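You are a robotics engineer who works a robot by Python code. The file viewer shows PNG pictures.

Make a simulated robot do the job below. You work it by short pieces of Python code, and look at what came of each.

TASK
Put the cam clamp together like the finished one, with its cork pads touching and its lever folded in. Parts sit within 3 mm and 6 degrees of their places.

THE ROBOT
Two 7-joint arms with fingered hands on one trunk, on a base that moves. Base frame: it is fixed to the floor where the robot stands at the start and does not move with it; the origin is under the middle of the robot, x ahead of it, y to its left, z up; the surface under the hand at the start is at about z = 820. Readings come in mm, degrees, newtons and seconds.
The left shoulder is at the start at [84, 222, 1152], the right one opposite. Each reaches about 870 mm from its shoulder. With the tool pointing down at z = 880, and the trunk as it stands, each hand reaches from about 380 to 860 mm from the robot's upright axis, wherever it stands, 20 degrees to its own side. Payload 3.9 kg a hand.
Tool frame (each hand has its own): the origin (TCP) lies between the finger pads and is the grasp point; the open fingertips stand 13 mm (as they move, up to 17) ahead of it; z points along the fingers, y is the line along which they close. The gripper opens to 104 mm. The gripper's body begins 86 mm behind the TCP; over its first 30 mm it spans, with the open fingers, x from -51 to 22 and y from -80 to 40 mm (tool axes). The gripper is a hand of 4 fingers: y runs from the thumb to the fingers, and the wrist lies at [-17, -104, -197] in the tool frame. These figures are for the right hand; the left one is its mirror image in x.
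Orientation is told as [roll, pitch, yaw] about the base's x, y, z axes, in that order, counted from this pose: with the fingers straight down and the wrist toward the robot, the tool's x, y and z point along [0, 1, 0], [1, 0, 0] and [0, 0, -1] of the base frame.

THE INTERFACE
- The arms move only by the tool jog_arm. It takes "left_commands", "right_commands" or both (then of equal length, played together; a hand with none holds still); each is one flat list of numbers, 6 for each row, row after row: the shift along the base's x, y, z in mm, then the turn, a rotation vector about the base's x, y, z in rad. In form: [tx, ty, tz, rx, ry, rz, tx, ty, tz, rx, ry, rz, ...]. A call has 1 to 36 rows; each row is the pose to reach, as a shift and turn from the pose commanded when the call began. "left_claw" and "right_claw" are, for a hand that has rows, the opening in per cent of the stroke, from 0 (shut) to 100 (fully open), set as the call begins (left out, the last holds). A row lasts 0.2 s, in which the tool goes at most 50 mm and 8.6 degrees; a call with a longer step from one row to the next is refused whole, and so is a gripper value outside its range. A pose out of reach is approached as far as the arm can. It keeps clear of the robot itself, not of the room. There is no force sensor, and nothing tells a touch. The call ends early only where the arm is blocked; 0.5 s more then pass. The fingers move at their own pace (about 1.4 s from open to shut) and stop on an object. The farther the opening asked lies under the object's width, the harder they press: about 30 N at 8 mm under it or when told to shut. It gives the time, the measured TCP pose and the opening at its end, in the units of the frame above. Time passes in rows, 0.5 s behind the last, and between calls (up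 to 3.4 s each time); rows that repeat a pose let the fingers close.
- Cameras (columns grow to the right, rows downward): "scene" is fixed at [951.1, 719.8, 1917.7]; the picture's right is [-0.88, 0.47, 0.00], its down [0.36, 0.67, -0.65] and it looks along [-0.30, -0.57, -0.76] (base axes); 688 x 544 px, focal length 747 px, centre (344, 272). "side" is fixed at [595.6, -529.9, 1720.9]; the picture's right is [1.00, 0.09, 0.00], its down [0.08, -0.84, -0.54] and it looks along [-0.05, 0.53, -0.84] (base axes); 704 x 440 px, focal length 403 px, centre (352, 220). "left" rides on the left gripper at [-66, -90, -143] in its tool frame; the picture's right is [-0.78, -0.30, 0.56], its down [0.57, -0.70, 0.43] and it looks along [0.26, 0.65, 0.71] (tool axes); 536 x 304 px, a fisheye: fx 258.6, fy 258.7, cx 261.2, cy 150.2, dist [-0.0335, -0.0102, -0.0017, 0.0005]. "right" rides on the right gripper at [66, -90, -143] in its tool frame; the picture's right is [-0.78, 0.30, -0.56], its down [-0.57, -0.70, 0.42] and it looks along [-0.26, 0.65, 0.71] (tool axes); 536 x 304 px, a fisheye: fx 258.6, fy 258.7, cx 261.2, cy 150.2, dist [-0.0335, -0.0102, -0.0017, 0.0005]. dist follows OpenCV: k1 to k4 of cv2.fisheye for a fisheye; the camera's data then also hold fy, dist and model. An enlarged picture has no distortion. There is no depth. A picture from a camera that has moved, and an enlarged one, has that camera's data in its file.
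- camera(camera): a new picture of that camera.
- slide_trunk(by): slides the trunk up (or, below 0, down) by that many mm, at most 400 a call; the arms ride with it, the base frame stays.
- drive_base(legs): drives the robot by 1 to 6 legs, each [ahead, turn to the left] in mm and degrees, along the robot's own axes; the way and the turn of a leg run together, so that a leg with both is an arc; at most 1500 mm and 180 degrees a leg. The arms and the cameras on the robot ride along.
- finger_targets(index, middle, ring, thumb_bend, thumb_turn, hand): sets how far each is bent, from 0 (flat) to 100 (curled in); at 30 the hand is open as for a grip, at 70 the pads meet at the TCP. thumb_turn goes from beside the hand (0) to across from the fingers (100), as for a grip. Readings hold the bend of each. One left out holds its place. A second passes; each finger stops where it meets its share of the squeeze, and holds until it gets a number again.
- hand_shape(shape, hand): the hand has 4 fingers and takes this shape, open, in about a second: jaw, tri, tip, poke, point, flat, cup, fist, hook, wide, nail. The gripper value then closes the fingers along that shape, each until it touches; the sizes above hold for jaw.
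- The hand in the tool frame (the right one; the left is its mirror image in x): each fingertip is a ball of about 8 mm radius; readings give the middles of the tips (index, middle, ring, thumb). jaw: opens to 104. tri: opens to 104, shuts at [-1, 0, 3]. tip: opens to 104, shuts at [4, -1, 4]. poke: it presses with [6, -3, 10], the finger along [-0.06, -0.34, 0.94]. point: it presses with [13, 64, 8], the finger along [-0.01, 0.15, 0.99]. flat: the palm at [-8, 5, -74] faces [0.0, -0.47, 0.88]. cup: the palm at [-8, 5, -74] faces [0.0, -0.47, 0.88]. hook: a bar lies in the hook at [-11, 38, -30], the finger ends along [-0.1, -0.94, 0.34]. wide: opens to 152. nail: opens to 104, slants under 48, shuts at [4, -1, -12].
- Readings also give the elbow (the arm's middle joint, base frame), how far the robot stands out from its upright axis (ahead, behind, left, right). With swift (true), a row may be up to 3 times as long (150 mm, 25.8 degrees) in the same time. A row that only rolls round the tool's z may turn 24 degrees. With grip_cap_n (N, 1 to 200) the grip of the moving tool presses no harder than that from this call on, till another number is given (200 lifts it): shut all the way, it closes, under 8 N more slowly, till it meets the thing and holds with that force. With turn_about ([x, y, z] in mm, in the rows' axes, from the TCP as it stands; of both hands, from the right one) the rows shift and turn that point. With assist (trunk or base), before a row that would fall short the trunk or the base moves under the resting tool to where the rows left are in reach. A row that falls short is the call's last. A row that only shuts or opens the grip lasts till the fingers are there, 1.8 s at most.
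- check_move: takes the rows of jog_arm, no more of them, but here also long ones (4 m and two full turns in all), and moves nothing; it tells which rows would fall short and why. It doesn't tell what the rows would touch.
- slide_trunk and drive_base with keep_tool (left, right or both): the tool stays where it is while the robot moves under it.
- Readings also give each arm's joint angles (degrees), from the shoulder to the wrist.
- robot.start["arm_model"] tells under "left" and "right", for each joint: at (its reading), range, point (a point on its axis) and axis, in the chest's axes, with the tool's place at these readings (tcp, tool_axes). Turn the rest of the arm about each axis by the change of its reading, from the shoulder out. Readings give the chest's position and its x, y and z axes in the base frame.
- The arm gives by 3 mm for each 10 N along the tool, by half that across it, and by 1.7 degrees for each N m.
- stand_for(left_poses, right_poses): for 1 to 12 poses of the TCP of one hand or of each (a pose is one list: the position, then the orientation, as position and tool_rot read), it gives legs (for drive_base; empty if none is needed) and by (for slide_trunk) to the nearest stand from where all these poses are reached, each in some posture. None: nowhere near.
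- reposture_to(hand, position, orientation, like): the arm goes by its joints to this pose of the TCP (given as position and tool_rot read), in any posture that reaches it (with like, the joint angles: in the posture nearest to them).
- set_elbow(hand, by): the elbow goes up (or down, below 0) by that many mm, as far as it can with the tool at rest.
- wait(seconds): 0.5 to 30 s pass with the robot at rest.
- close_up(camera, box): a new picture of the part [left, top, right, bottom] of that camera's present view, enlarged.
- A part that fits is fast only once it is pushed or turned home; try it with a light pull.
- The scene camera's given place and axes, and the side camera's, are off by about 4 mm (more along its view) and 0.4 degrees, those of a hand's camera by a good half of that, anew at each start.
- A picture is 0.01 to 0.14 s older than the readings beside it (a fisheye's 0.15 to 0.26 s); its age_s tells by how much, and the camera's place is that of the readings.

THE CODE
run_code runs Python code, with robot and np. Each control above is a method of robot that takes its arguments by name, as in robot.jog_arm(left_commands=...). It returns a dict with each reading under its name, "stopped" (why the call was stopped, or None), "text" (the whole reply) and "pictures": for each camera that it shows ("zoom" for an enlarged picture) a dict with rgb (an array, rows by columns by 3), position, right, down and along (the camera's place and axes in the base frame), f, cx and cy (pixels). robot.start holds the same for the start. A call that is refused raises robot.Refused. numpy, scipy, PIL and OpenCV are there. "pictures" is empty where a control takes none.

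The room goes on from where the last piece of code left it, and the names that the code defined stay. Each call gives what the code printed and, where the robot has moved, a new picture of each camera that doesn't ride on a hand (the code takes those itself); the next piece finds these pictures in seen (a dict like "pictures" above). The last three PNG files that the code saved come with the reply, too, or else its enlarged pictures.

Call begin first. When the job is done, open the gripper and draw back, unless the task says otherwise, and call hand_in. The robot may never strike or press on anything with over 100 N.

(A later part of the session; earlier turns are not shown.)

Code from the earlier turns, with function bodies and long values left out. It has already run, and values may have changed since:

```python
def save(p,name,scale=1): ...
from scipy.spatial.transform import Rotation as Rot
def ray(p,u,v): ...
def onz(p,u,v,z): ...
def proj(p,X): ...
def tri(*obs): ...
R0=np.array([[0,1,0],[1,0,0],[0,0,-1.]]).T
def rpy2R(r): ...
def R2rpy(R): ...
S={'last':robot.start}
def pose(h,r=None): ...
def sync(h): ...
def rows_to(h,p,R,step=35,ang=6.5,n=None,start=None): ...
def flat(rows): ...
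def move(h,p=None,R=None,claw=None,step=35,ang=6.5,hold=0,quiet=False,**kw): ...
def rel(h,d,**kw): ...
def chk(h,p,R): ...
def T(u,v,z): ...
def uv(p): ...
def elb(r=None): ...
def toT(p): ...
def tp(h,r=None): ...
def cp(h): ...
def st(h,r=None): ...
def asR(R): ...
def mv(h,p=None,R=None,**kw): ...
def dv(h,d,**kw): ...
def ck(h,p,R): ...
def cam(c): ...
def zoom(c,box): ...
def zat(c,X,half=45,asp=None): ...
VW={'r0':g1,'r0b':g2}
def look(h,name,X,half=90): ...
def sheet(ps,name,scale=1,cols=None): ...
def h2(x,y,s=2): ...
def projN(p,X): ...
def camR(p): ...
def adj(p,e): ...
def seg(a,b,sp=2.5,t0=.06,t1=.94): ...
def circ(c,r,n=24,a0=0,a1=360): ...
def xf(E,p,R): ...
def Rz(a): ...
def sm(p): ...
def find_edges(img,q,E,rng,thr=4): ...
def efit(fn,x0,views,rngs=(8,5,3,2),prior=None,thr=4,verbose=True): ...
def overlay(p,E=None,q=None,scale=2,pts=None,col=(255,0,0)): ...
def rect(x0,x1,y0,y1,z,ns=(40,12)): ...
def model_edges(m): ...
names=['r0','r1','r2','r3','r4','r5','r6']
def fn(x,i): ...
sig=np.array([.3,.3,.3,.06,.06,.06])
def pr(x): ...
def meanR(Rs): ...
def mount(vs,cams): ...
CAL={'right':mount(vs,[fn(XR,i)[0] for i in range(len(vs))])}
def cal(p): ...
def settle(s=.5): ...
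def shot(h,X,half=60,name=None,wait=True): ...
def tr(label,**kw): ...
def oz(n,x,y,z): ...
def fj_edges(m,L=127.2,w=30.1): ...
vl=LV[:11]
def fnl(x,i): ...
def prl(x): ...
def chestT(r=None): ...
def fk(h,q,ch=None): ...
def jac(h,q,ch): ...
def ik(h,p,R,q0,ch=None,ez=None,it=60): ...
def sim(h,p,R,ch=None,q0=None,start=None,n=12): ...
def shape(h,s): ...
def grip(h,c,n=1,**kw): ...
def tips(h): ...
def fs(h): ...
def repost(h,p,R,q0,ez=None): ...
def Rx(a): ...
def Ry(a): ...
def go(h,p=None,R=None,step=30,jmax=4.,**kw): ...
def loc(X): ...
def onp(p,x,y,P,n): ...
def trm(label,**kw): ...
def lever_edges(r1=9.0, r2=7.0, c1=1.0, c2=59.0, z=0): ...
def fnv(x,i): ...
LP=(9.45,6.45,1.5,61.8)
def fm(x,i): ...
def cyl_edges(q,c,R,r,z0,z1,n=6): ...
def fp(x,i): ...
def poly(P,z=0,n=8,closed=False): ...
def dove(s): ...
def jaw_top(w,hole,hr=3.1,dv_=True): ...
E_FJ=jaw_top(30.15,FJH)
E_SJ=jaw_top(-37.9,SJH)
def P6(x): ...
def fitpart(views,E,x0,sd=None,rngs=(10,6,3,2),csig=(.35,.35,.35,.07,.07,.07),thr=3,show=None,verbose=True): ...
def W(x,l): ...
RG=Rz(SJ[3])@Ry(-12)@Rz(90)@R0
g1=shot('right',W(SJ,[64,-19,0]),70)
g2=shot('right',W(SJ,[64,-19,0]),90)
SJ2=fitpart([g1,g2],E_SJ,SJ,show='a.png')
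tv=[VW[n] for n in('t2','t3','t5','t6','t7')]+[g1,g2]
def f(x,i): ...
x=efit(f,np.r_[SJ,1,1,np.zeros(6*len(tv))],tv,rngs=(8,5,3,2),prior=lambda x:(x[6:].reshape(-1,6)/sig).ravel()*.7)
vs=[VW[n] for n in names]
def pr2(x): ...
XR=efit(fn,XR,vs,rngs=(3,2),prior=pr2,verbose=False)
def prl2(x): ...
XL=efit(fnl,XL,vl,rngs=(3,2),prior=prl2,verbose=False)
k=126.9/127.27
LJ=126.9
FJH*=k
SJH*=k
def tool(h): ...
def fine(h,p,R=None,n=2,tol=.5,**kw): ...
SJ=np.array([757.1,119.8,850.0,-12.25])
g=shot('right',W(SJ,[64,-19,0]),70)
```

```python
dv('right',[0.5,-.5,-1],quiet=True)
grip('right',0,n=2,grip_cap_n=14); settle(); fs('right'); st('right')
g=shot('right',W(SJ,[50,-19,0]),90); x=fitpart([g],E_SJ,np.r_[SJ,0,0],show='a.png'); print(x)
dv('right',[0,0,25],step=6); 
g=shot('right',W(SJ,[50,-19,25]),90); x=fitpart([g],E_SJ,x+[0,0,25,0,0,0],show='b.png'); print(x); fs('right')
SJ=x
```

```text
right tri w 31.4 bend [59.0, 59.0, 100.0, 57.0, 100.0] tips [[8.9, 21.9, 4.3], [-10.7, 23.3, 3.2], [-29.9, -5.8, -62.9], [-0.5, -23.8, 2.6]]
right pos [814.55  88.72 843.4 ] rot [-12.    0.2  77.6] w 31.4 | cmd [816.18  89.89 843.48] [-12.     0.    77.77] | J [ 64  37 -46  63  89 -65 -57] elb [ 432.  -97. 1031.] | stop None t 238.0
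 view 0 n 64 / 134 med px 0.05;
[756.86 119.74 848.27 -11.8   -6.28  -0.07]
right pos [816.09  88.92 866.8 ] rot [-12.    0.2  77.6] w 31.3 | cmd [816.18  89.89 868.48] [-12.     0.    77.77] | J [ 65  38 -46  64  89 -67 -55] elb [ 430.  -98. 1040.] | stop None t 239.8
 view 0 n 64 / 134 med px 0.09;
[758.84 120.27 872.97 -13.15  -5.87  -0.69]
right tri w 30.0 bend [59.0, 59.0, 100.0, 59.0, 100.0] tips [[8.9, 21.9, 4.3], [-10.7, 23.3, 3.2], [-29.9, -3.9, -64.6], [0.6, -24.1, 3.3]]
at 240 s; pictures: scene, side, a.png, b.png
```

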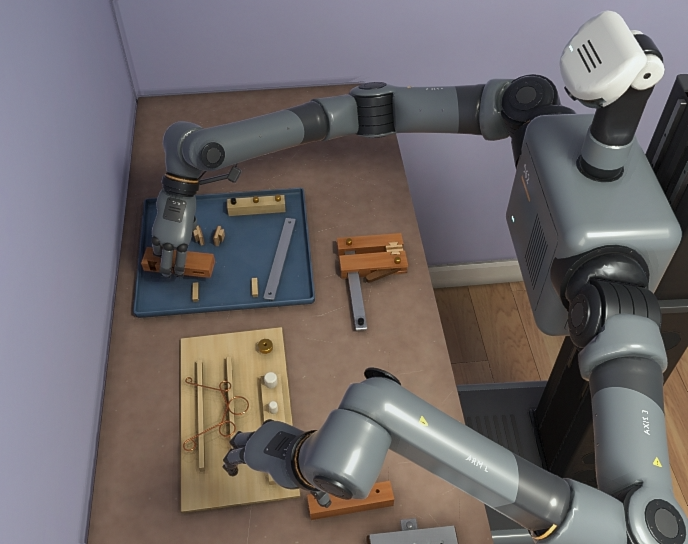

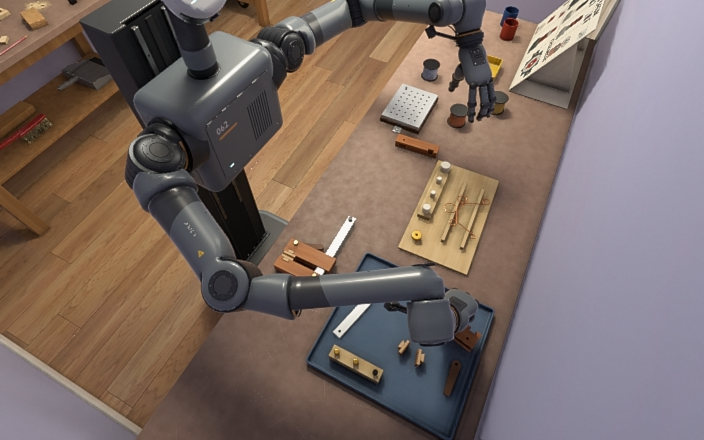

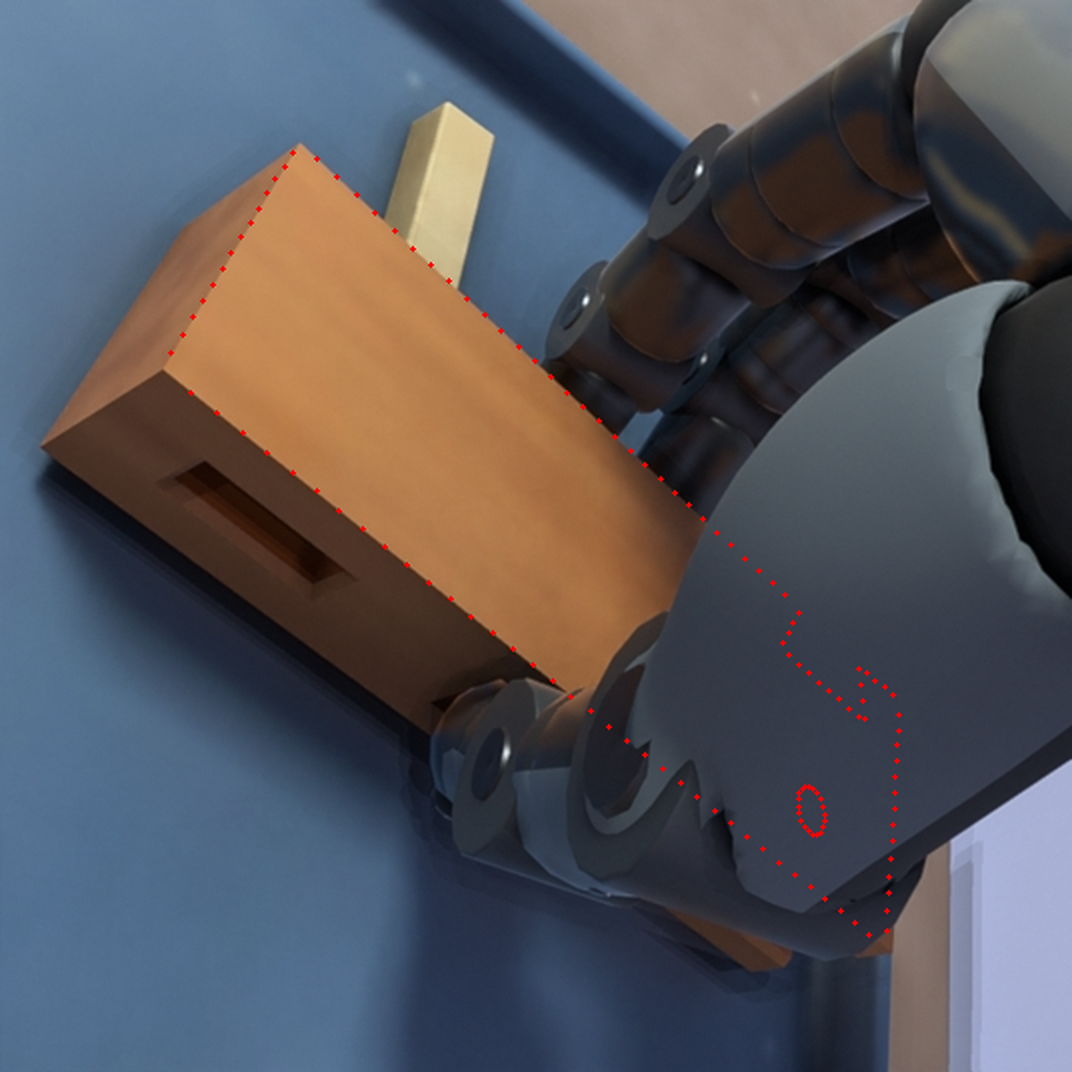

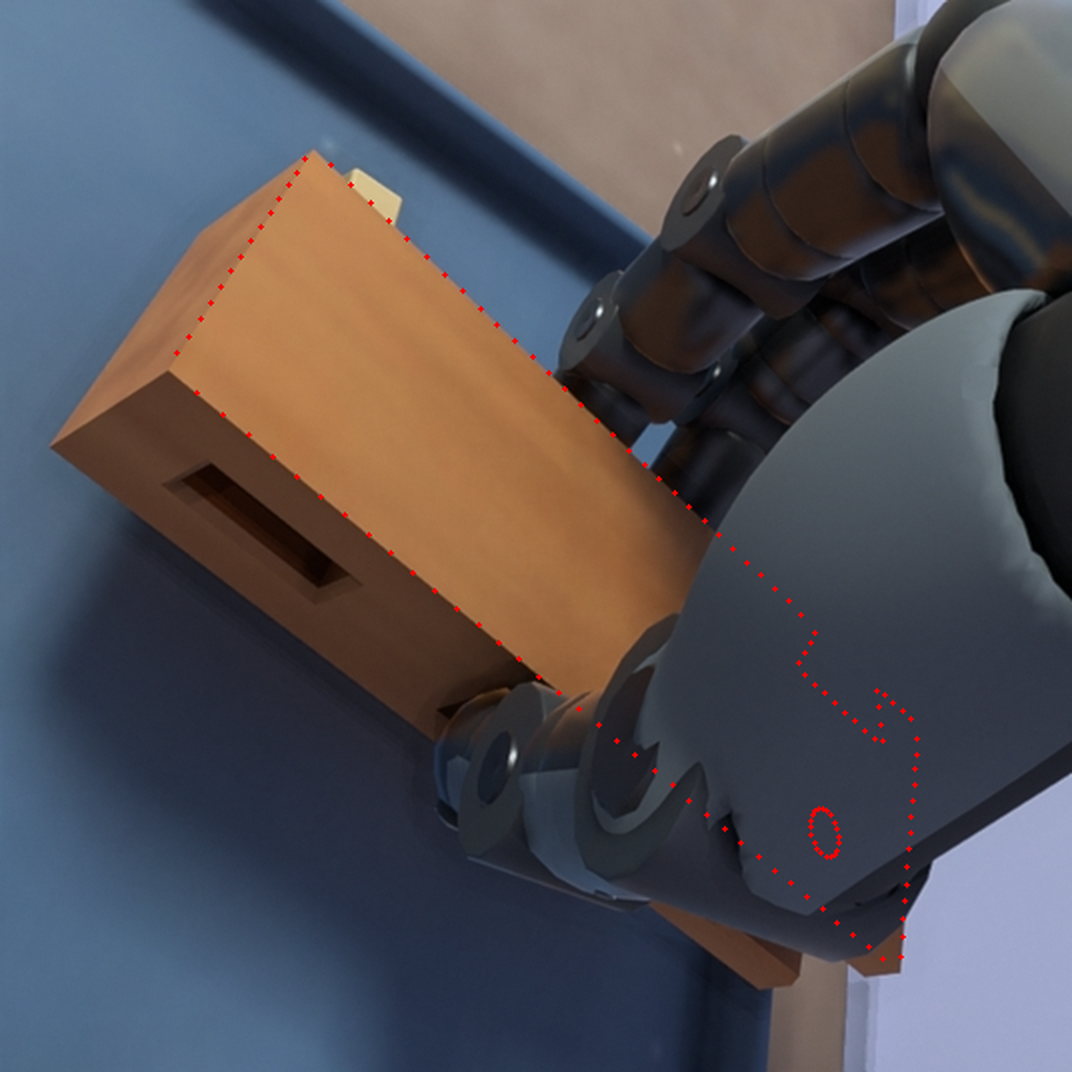

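```python
class Part:
    """edge samples with the normals of the two faces that meet there"""
    def __init__(s): s.L=[]
    def add(s,E,*ns): s.L.append((E,[np.array(n,float) for n in ns])); return s
    def vis(s,q,p,R,lim=.08):
        c=R.T@(q['position']-p); o=[]
        for E,ns in s.L:
            d=c-E[:,:3]; d/=np.linalg.norm(d,axis=1)[:,None]
            k=np.max([d@n for n in ns],0)>lim
            o.append(E[k])
        return np.vstack(o)
def add_box_sides(P,x0,x1,y0,y1,z0,z1,nx=24,ny=10,nz=8,bottom=True):
    for x,sx in((x0,-1),(x1,1)):
        for y,sy in((y0,-1),(y1,1)): P.add(seg([x,y,z0],[x,y,z1],nz,.12,.88),[sx,0,0],[0,sy,0])
    if bottom:
        for x,sx in((x0,-1),(x1,1)): P.add(seg([x,y0,z0],[x,y1,z0],ny),[sx,0,0],[0,0,-1])
        for y,sy in((y0,-1),(y1,1)): P.add(seg([x0,y,z0],[x1,y,z0],nx),[0,sy,0],[0,0,-1])
    return P
def vrect(x0,x1,z0,z1,y,nx=8,nz=4):
    return np.r_[seg([x0,y,z0],[x1,y,z0],nx,.1,.9),seg([x0,y,z1],[x1,y,z1],nx,.1,.9),seg([x0,y,z0],[x0,y,z1],nz,.2,.8),seg([x1,y,z0],[x1,y,z1],nz,.2,.8)]
WS=37.75; WF=30.1; HJ=24.0
P_SJ=add_box_sides(Part().add(E_SJ,[0,0,1]),0,LJ,-WS,0,-HJ,0)
P_FJ=add_box_sides(Part().add(E_FJ,[0,0,1]),0,LJ,0,WF,-HJ,0)
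def fitpart(views,E,x0,sd=None,rngs=(10,6,3,2),csig=(.35,.35,.35,.07,.07,.07),thr=3,show=None,verbose=True,mask=None):
    n=len(x0); x0=np.array(x0,float); sd=np.array(sd if sd is not None else [50]*n,float); cs=np.array(csig)
    Es=[E.vis(g,*P6(x0)) if isinstance(E,Part) else E for g in views]
    def f(x,i):
        q=adj(views[i],x[n+6*i:n+6*i+6]); p,R=P6(x[:n])
        return q,(xf(Es[i],p,R) if not callable(E) else E(q,p,R))
    x=efit(f,np.r_[x0,np.zeros(6*len(views))],views,rngs=rngs,prior=lambda x:np.r_[(x[:n]-x0)/sd,(x[n:].reshape(-1,6)/cs).ravel()]*.5,thr=thr,verbose=verbose)
    S['ov']=[overlay(views[i],f(x,i)[1],f(x,i)[0],1) for i in range(len(views))]; S['cams']=[f(x,i)[0] for i in range(len(views))]
    if show: sheet(S['ov'],show,min(2,3/len(views)))
    return x[:n]
def toX(p,R):
    y,pi,ro=Rot.from_matrix(R).as_euler('ZYX',degrees=True); return np.r_[p,y,ro,pi]
def inhand(x,tl): p,R=P6(x); return tl[1].T@(p-tl[0]),tl[1].T@R
def held(ih,tl): return toX(tl[0]+tl[1]@ih[0],tl[1]@ih[1])
def toolfor(ih,x):
    p,R=P6(x); Rt=R@ih[1].T; return p-Rt@ih[0],Rt
x=fitpart([g],P_SJ,SJ,show='a.png'); print(x); IH=inhand(x,g['tool'])
go('left',[540,680,990],[0,0,-65])
dv('right',[0,0,75],step=12)
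pt,Rt=toolfor(IH,[425,490,845+80,0,0,0]); print(pt,R2rpy(Rt))
go('right',[600,220,945],Rt,step=20)
go('right',pt,Rt,step=20)
g=shot('right',[475,470,925],90); g2=shot('left',[490,470,925],55,wait=False)
SJ=fitpart([g,g2],P_SJ,held(IH,g['tool']),show='b.png'); print(SJ); fs('right')
```

```text
view 0 n 114 / 192 med px 0.07;
[758.86 120.32 872.89 -13.1   -5.84  -0.71]
left pos [539.25 679.87 988.2 ] rot [  0.1  -0.2 -65.1] w 103.8 | cmd [540. 680. 990.] [  0.   0. -65.] | J [ -5  74  35 105 112 -98 -46] elb [ 195.  742. 1034.] | stop None t 242.9
right pos [815.83  89.03 942.2 ] rot [-12.    0.2  77.6] w 29.5 | cmd [816.18  89.89 943.48] [-12.     0.    77.77] | J [ 71  40 -43  65  90 -74 -52] elb [ 434. -100. 1073.] | stop None t 244.7
[488.35 472.66 917.1 ] [-11.35  -5.69  90.71]
right pos [600.72 219.03 944.1 ] rot [-11.3  -5.3  90.6] w 29.5 | cmd [600. 220. 945.] [-11.35  -5.69  90.71] | J [ 54  53 -41 121  88 -66 -26] elb [ 376. -172. 1027.] | stop None t 249.5
right pos [488.05 470.81 915.3 ] rot [-11.2  -5.5  90.6] w 29.5 | cmd [488.35 472.66 917.1 ] [-11.35  -5.69  90.71] | J [ 68  16 -65 113  54 -64  10] elb [ 446.    7. 1006.] | stop None t 252.7
 view 0 n 115 / 192 med px 0.10; view 1 n 154 / 174 med px 0.16;
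[425.43 487.88 923.62   0.4   -0.45   0.85]
right tri w 29.5 bend [59.0, 59.0, 100.0, 58.0, 100.0] tips [[8.9, 21.9, 4.3], [-11.2, 23.1, 3.5], [-29.9, -3.9, -64.6], [-0.3, -24.1, 2.9]]
at 253 s; pictures: scene, side, a.png, b.png
```

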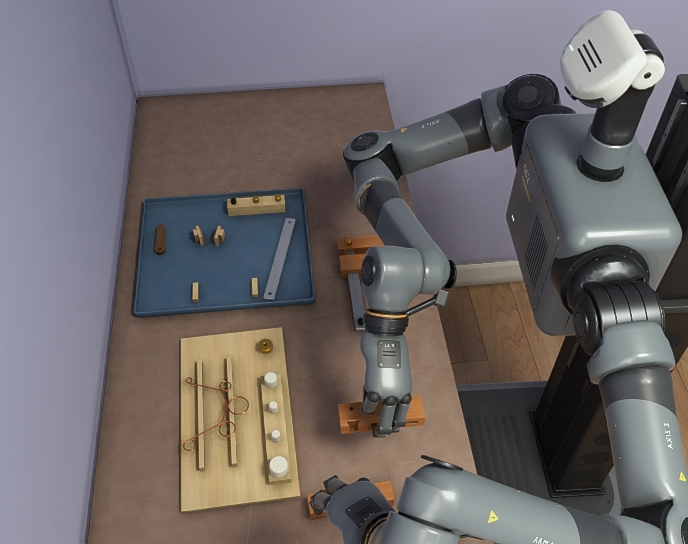

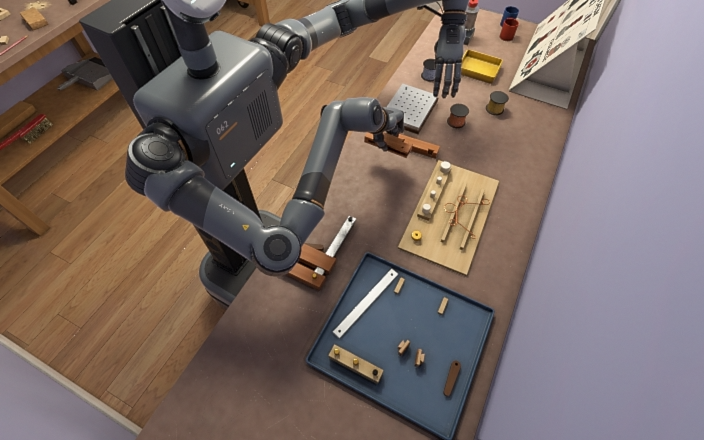

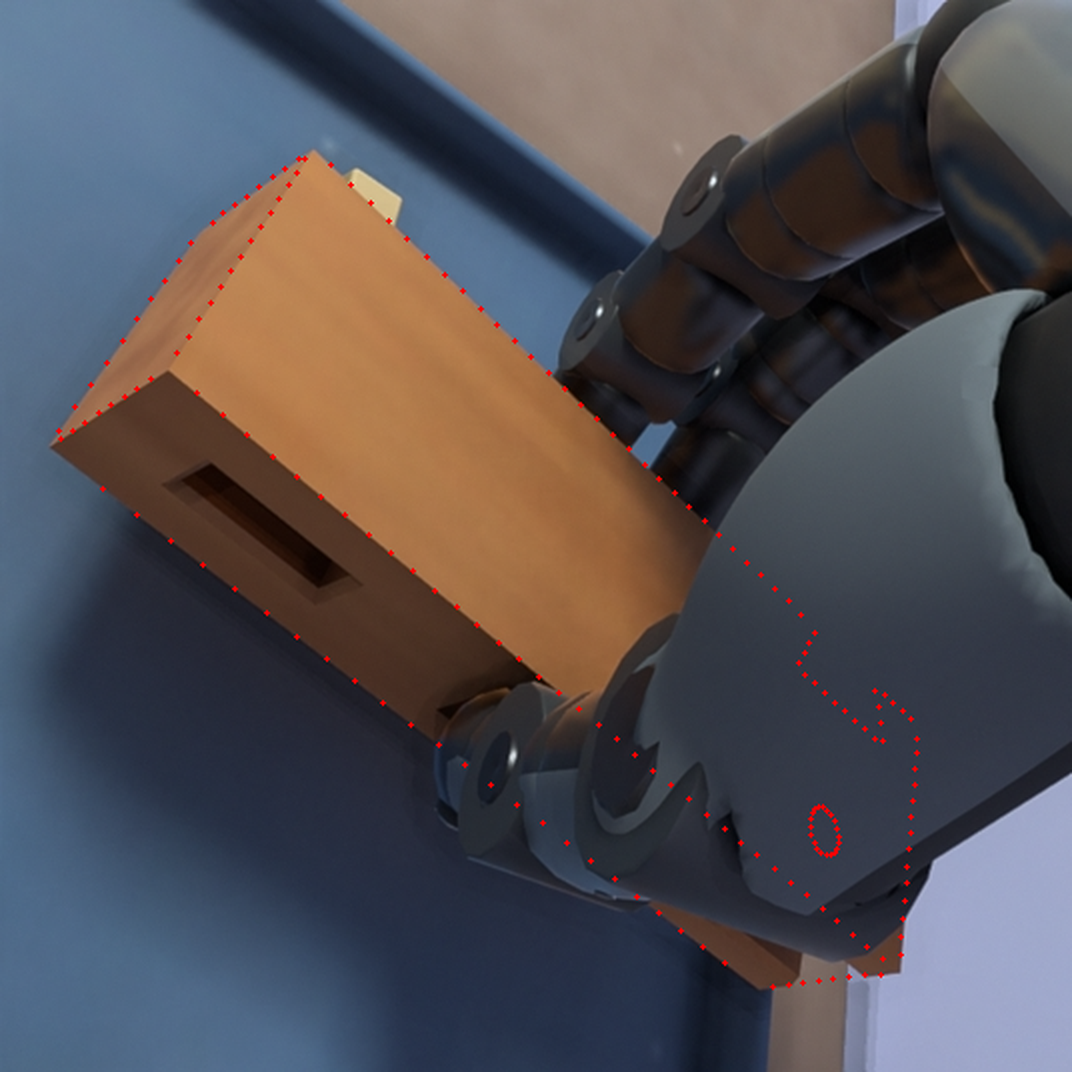

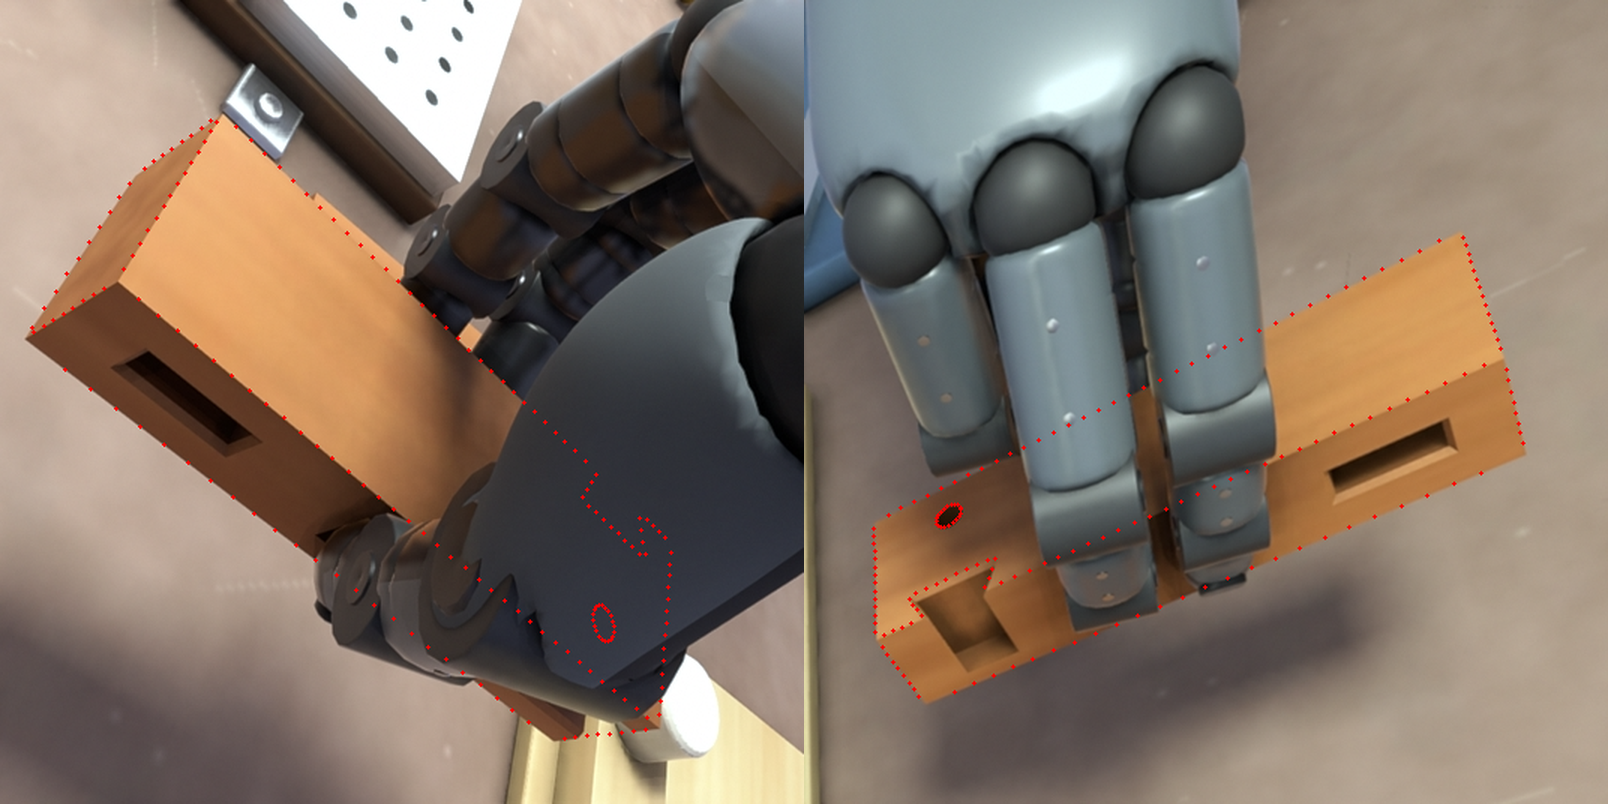

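```python
IH=inhand(SJ,g['tool'])
pt,Rt=toolfor(IH,[425,490,845.2+6,0,0,0]); print(pt,[ (pt+Rt@t)[2]-6 for t in tips('right')])
fine('right',pt,Rt,step=12)
g=shot('right',[475,470,850],90); g2=shot('left',[490,470,850],50,wait=False)
SJ=fitpart([g,g2],P_SJ,held(IH,g['tool'])); print(SJ)
dv('right',[0,0,845.2-SJ[2]-.3],step=2)
g=shot('right',[475,470,845],90); g2=shot('left',[490,470,845],50,wait=False)
SJ=fitpart([g,g2],P_SJ,held(IH,g['tool'])); print(SJ)
grip('right',58,n=2)
dv('right',[0,0,60],step=10)
g=shot('right',[490,470,845],90); g2=shot('left',[490,470,845],50,wait=False)
SJ=fitpart([g,g2],P_SJ,np.r_[SJ[:4],0,0],show='a.png'); print(SJ)
```

```text
[487.74 472.55 843.84] [np.float64(834.1399429731462), np.float64(839.2373527794871), np.float64(906.4690739072116), np.float64(832.5217567688004)]
right at [488.77 472.77 844.31] [-11.85  -6.    90.04] want [487.74 472.55 843.84]
 view 0 n 110 / 192 med px 0.07; view 1 n 152 / 174 med px 0.12;
[425.82 490.67 852.1   -0.11  -0.19   0.29]
right pos [487.75 473.92 837.7 ] rot [-11.9  -6.   90. ] w 29.5 | cmd [487.2  473.74 837.85] [-12.11  -6.11  90.22] | J [ 61  16 -73 110  45 -56   9] elb [426.   2. 972.] | stop None t 257.5
 view 0 n 114 / 192 med px 0.10; view 1 n 142 / 174 med px 0.12;
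[424.71 491.52 844.7   -0.14   0.08  -0.04]
right pos [485.63 473.81 896.3 ] rot [-11.9  -6.   90. ] w 60.8 | cmd [487.2  473.74 897.85] [-12.11  -6.11  90.22] | J [ 66  16 -68 113  50 -62  10] elb [438.   8. 997.] | stop None t 261.6
 view 0 n 150 / 192 med px 0.14; view 1 n 168 / 174 med px 0.09;
[424.64 491.57 844.45  -0.06   0.15  -0.1 ]
at 262 s; pictures: scene, side, a.png
```

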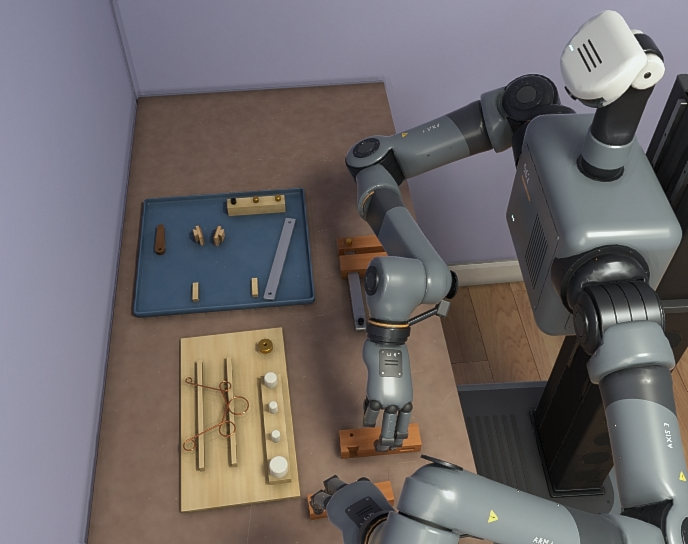

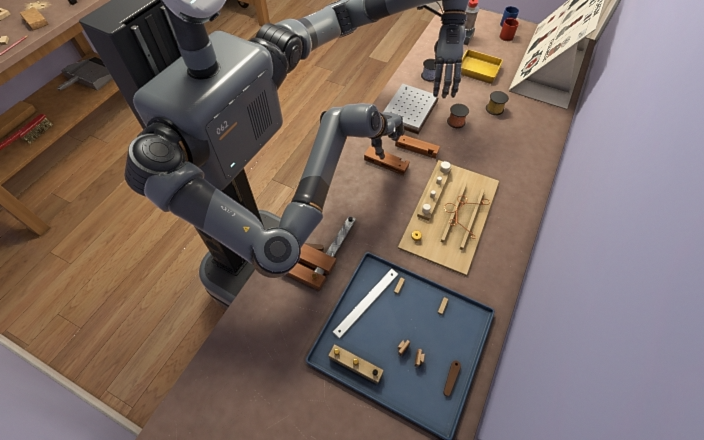

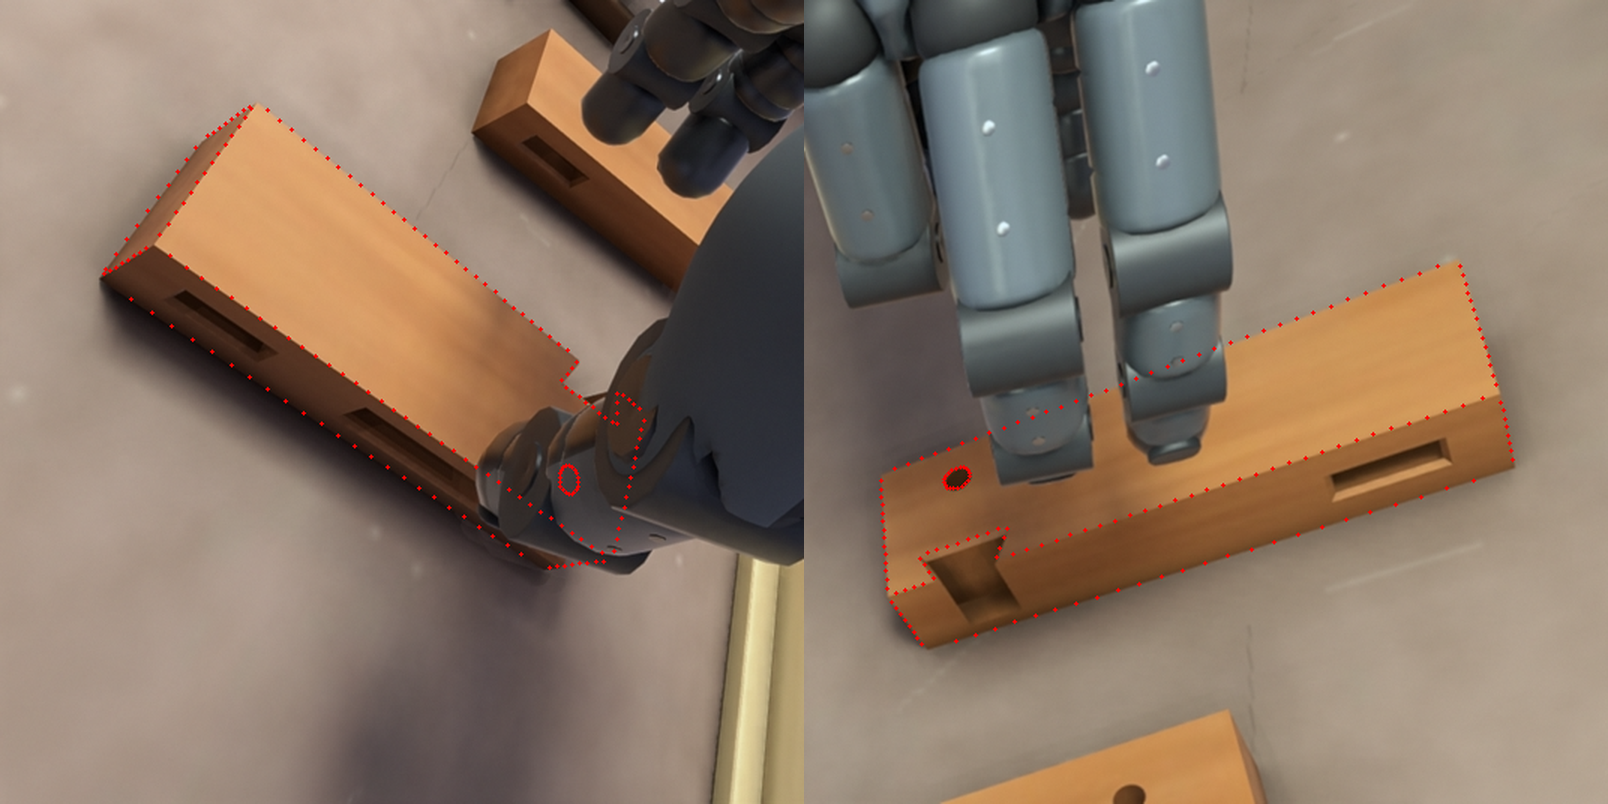

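```python
def pad_part(hl=15.95,yb=-.15,yw=-5.0,yc=-8.0,nk=6.1,tw=9.2,td=7.2,th=20.,H=24.):
    P=Part(); up=[0,0,1]; dn=[0,0,-1]
    P.add(seg([-hl,yw,0],[hl,yw,0],12),up)
    for s in(1,-1):
        n=np.array([s*td,-(tw-nk),0.]); n/=np.linalg.norm(n)
        P.add(seg([s*hl,yb,0],[s*hl,yw,0],4,.2,.8),up,[s,0,0])
        P.add(seg([s*7,yb,0],[s*hl,yb,0],5,.2,.85),up)
        P.add(seg([s*nk,0,0],[s*tw,td,0],5,.25,.85),up)
        P.add(seg([s*hl,yb,0],[s*hl,yb,-H],10,.1,.9),[s,0,0],[0,1,0])
        P.add(seg([s*hl,yw,0],[s*hl,yw,-H],10,.1,.9),[s,0,0])
        P.add(seg([s*hl,yb,-H],[s*hl,yc+1,-H],4,.2,.8),[s,0,0])
        P.add(seg([s*tw,td,0],[s*tw,td,-th],10,.1,.85),[0,1,0])
        P.add(seg([s*10,yb,-H],[s*hl,yb,-H],3,.2,.8),[0,1,0])
    P.add(seg([-tw,td,0],[tw,td,0],10,.1,.9),up)
    P.add(seg([-tw,td,-th],[tw,td,-th],8,.15,.85),[0,1,0])
    P.add(seg([-hl,yc+.3,-H+.3],[hl,yc+.3,-H+.3],12,.1,.9),[0,-1,0])
    return P
P_PAD=pad_part()
PF=fitpart([VW[n] for n in('t2','t3','t5','t6')],P_PAD,[784.25,-2.85,851,-76.6],rngs=(4,3,2)); print(PF)
go('right',[520,400,960],Rz(80)@R0,step=20)
go('right',[700,60,950],Rz(76)@R0,step=25)
shape('right','tip'); grip('right',42)
go('right',[755,0,910],Rz(80)@R0,step=20)
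g1=shot('right',[763,0,845],40)
go('right',[775,-10,900],Rz(105)@R0,step=20)
g2=shot('right',[763,0,845],45)
PF=fitpart([g1,g2,VW['t5'],VW['t6']],P_PAD,PF,rngs=(6,4,3,2)); print(PF); o=S['ov'][:2]
PN=fitpart([g1,g2,VW['t5'],VW['t6']],P_PAD,[742.8,2.3,851,76.1],rngs=(6,4,3,2)); print(PN); sheet(o+S['ov'][:2],'a.png',1.4,2); fs('right')
```

```text
view 0 n 86 / 86 med px 0.18; view 1 n 75 / 86 med px 0.14; view 2 n 86 / 86 med px 0.17; view 3 n 74 / 74 med px 0.06;
[785.83  -3.39 848.2  -76.85]
right pos [521.27 399.04 959.  ] rot [ 0.2  0.4 80.1] w 60.8 | cmd [520. 400. 960.] [-0.  0. 80.] | J [ 70  25 -54 114  72 -74  13] elb [ 449.  -28. 1034.] | stop None t 263.8
right pos [700.13  57.79 947.1 ] rot [ 0.3  0.  76. ] w 60.8 | cmd [700.  60. 950.] [ 0.  0. 76.] | J [ 55  53 -31  92  96 -84 -36] elb [ 379. -173. 1040.] | stop None t 267.5
right pos [755.51  -1.86 908.7 ] rot [ 0.4  0.1 79.9] w 42.6 | cmd [755.  -0. 910.] [ 0.  0. 80.] | J [ 61  46 -33  66  96 -88 -56] elb [ 405. -140. 1049.] | stop None t 272.5
Traceback (most recent call last):
  File "code42", line 26, in <module>
    go('right',[775,-10,900],Rz(105)@R0,step=20)
    ~~^^^^^^^^^^^^^^^^^^^^^^^^^^^^^^^^^^^^^^^^^^
  File "code27", line 10, in go
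    if not c.startswith('every'): raise RuntimeError(c)
                                  ^^^^^^^^^^^^^^^^^^^^^
RuntimeError: right hand would fall short: row 2 (row 2: the arm is stretched; short by 6.0 mm and 5.0 degrees; no clear posture reaches the last pose from here; it does with the base 100.0 mm ahead and 0.0 to the left; it does with the tool turned by [-4.0, -30.0, 0.0] degrees about the base axes; with assist the robot looks for a place from which the rows are in reach)
right fingertips at the last pose, as now bent (base frame): [[708.0, -275.0, 895.0], [724.0, -309.0, 944.0], [742.0, -315.0, 953.0], [710.0, -334.0, 896.0]]
at 273 s; pictures: scene, side, 449_zoom.png
```

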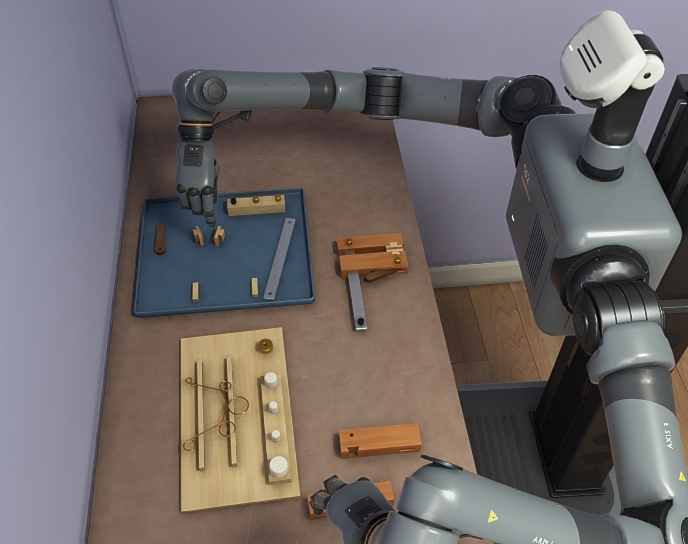

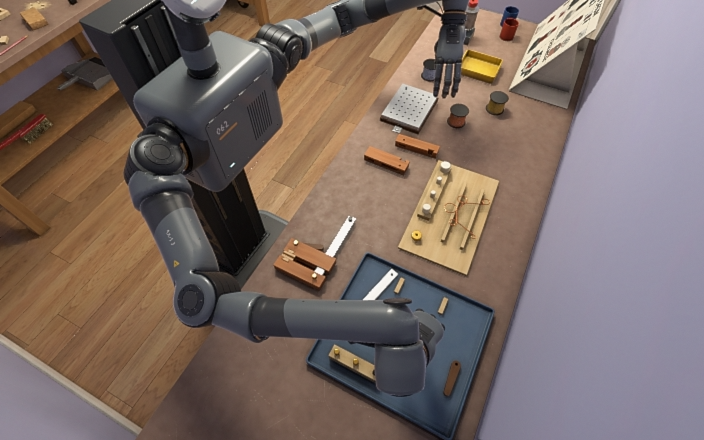

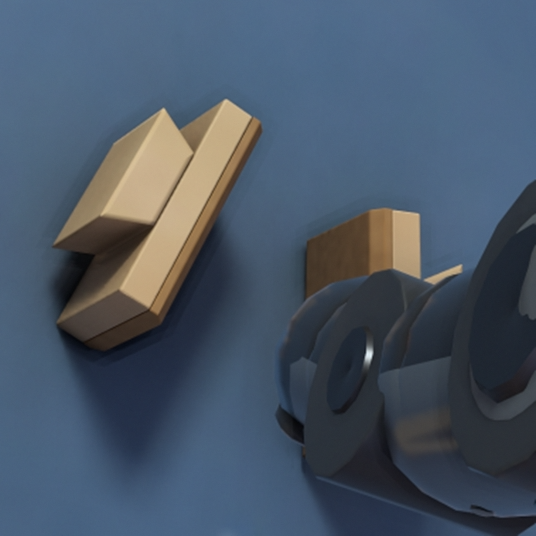

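```python
go('right',[765,-10,900],Rz(70)@R0,step=20)
g2=shot('right',[745,0,845],35)
sets=[(g1,1),(g2,1),(VW['t5'],1),(VW['t6'],1),(VW['t4'],0),(VW['t2'],0),(VW['t5'],0),(VW['t6'],0)]
X0=[np.array([784.25,-2.85,850.5,-76.6]),np.array([742.8,2.3,850.5,76.1])]
d0=np.array([15.9,-.15,-5.0,-8.0,6.1,9.2,7.2,20,24])
def masks(P,q,p,R,lim=.08):
    c=R.T@(q['position']-p); o=[]
    for E,ns in P.L:
        d=c-E[:,:3]; d/=np.linalg.norm(d,axis=1)[:,None]; o.append(np.max([d@n for n in ns],0)>lim)
    return np.concatenate(o)
ms=[masks(P_PAD,g,*P6(X0[k])) for g,k in sets]
_c={}
def allE(d):
    key=tuple(d)
    if key not in _c:
        if len(_c)>50: _c.clear()
        _c[key]=np.vstack([E for E,_ in pad_part(*d).L])
    return _c[key]
def f(x,i):
    g,k=sets[i]; return adj(g,x[17+6*i:23+6*i]),xf(allE(x[8:17])[ms[i]],*P6(x[4*k:4*k+4]))
x=efit(f,np.r_[X0[0],X0[1],d0,np.zeros(6*len(sets))],[s[0] for s in sets],rngs=(8,5,3,2),prior=lambda x:np.r_[(x[17:].reshape(-1,6)/sig).ravel()*.7,(x[8:17]-d0)/.5*.7,(x[2]-850.4)/.1,(x[6]-850.4)/.1,(x[8]-15.9)/.05])
print(x[:8],x[8:17]); PF=x[:4].copy(); PN=x[4:8].copy(); PD=x[8:17].copy()
sheet([overlay(sets[i][0],f(x,i)[1],f(x,i)[0],1.5) for i in (0,1,4,5)],'a.png',1,2)
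```

```text
right pos [764.15  -9.23 898.2 ] rot [ 0.3  0.3 69.8] w 42.6 | cmd [765. -10. 900.] [ 0.  0. 70.] | J [ 59  48 -34  69  93 -81 -48] elb [ 399. -152. 1043.] | stop None t 274.0
 view 0 n 113 / 118 med px 0.12; view 1 n 112 / 118 med px 0.20; view 2 n 104 / 104 med px 0.13; view 3 n 74 / 74 med px 0.11; view 4 n 75 / 86 med px 0.23; view 5 n 86 / 86 med px 0.17; view 6 n 86 / 86 med px 0.07; view 7 n 74 / 74 med px 0.13;
[784.9   -2.84 850.42 -76.83 742.73   2.33 850.36  76.78] [15.87 -0.26 -4.99 -7.72  6.04  8.99  7.   18.19 23.6 ]
at 275 s; pictures: scene, side, a.png
```

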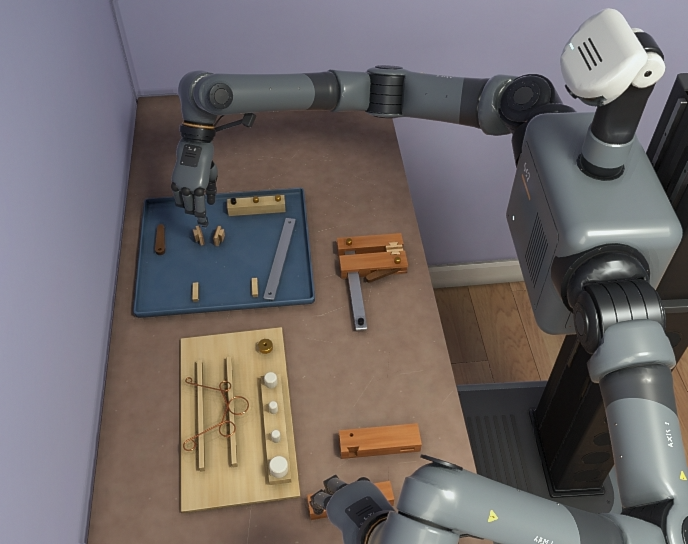

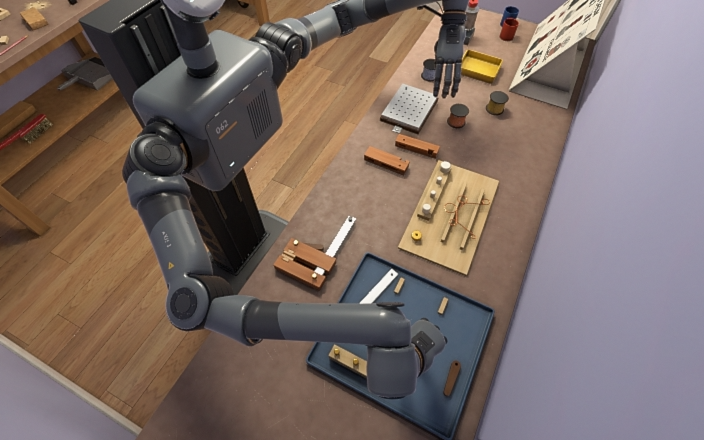

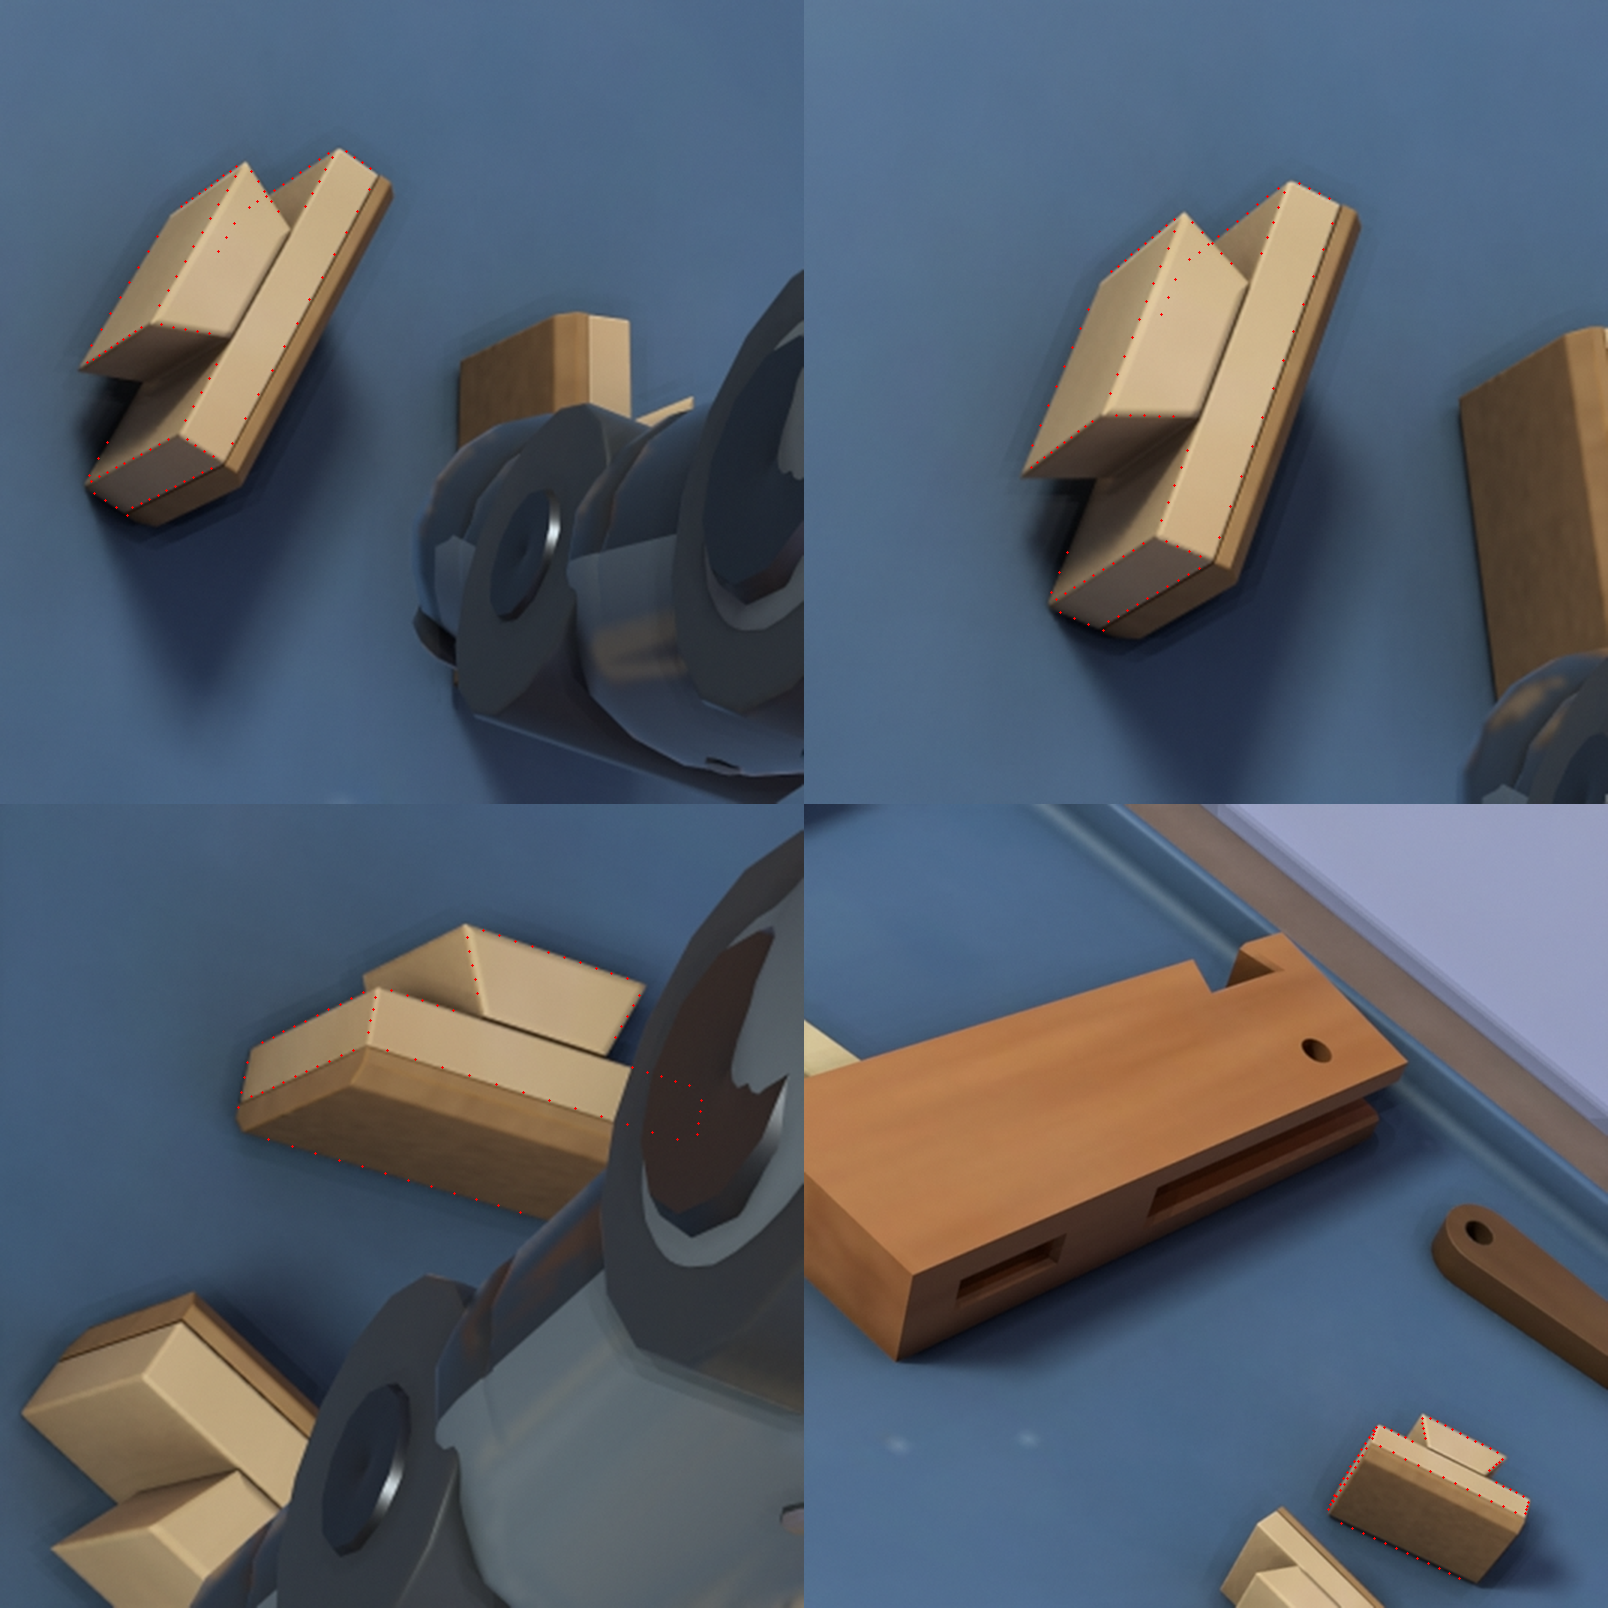

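```python
P_PAD=pad_part(15.9,-.2,-5.0,-7.8,6.05,9.05,7.05,18.3,23.7)
g=shot('left',[540,570,845],60,wait=False); save(g,'a.png',1.5)
for p,R in(([533,495,880],[0,0,-11]),([533,495,850],[0,0,-11]),([533,541,850],[0,0,-11]),([588,560,850],[0,0,-6]),([785,-3,847],[0,0,-87.6]),([743,2,847],[0,0,66]),([533,420,836],[0,0,0]),([860,-12,836],[0,0,0])):
    Q,e,pts=sim('right',p,R,n=20); print(p,R,Q[-1].round(),'%.1f'%e,pts[3].round(),ck('right',p,R).split('\n')[0][:250])
```

```text
[533, 495, 880] [0, 0, -11] [  71.  -15.  -69.   79.   25. -109.  100.] 0.0 [401. 159. 998.] every row is in reach
[533, 495, 850] [0, 0, -11] [  66.  -16.  -71.   77.   21. -107.   99.] 0.0 [391. 157. 979.] every row is in reach
[533, 541, 850] [0, 0, -11] [  77.  -23.  -72.   63.   30. -100.  103.] 1.5 [ 382.  198. 1018.] right hand would fall short: row 6 (row 6: the arm would meet the robot's body; short by 21.0 mm and 3.0 degrees; no clear posture reaches the last pose from here; it does with the tool turned by [15.0, 3.0, 0.0] degrees about the base axes; with ass
[588, 560, 850] [0, 0, -6] [ 92. -23. -79.  48.  48. -84.  97.] 13.6 [ 386.  214. 1069.] right hand would fall short: row 6 (row 6: the arm would meet the robot's body; short by 37.0 mm and 5.0 degrees; no clear posture reaches the last pose from here; it does with the tool turned by [13.0, -7.0, 0.0] degrees about the base axes; with as
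[785, -3, 847] [0, 0, -87.6] [  64.   22.  -48.   56.   26. -111.  115.] 0.0 [ 441.  -29. 1007.] every row is in reach
[743, 2, 847] [0, 0, 66] [ 50.  50. -35.  80.  90. -73. -42.] 0.0 [ 372. -171. 1011.] every row is in reach
[533, 420, 836] [0, 0, 0] [  56.    1.  -72.   99.   16. -105.   89.] 0.0 [402.  68. 939.] every row is in reach
[860, -12, 836] [0, 0, 0] [ 58.  38. -47.  65.  46. -60.  32.] 0.0 [ 414. -111. 1011.] every row is in reach
at 275 s; pictures: scene, side, a.png
```

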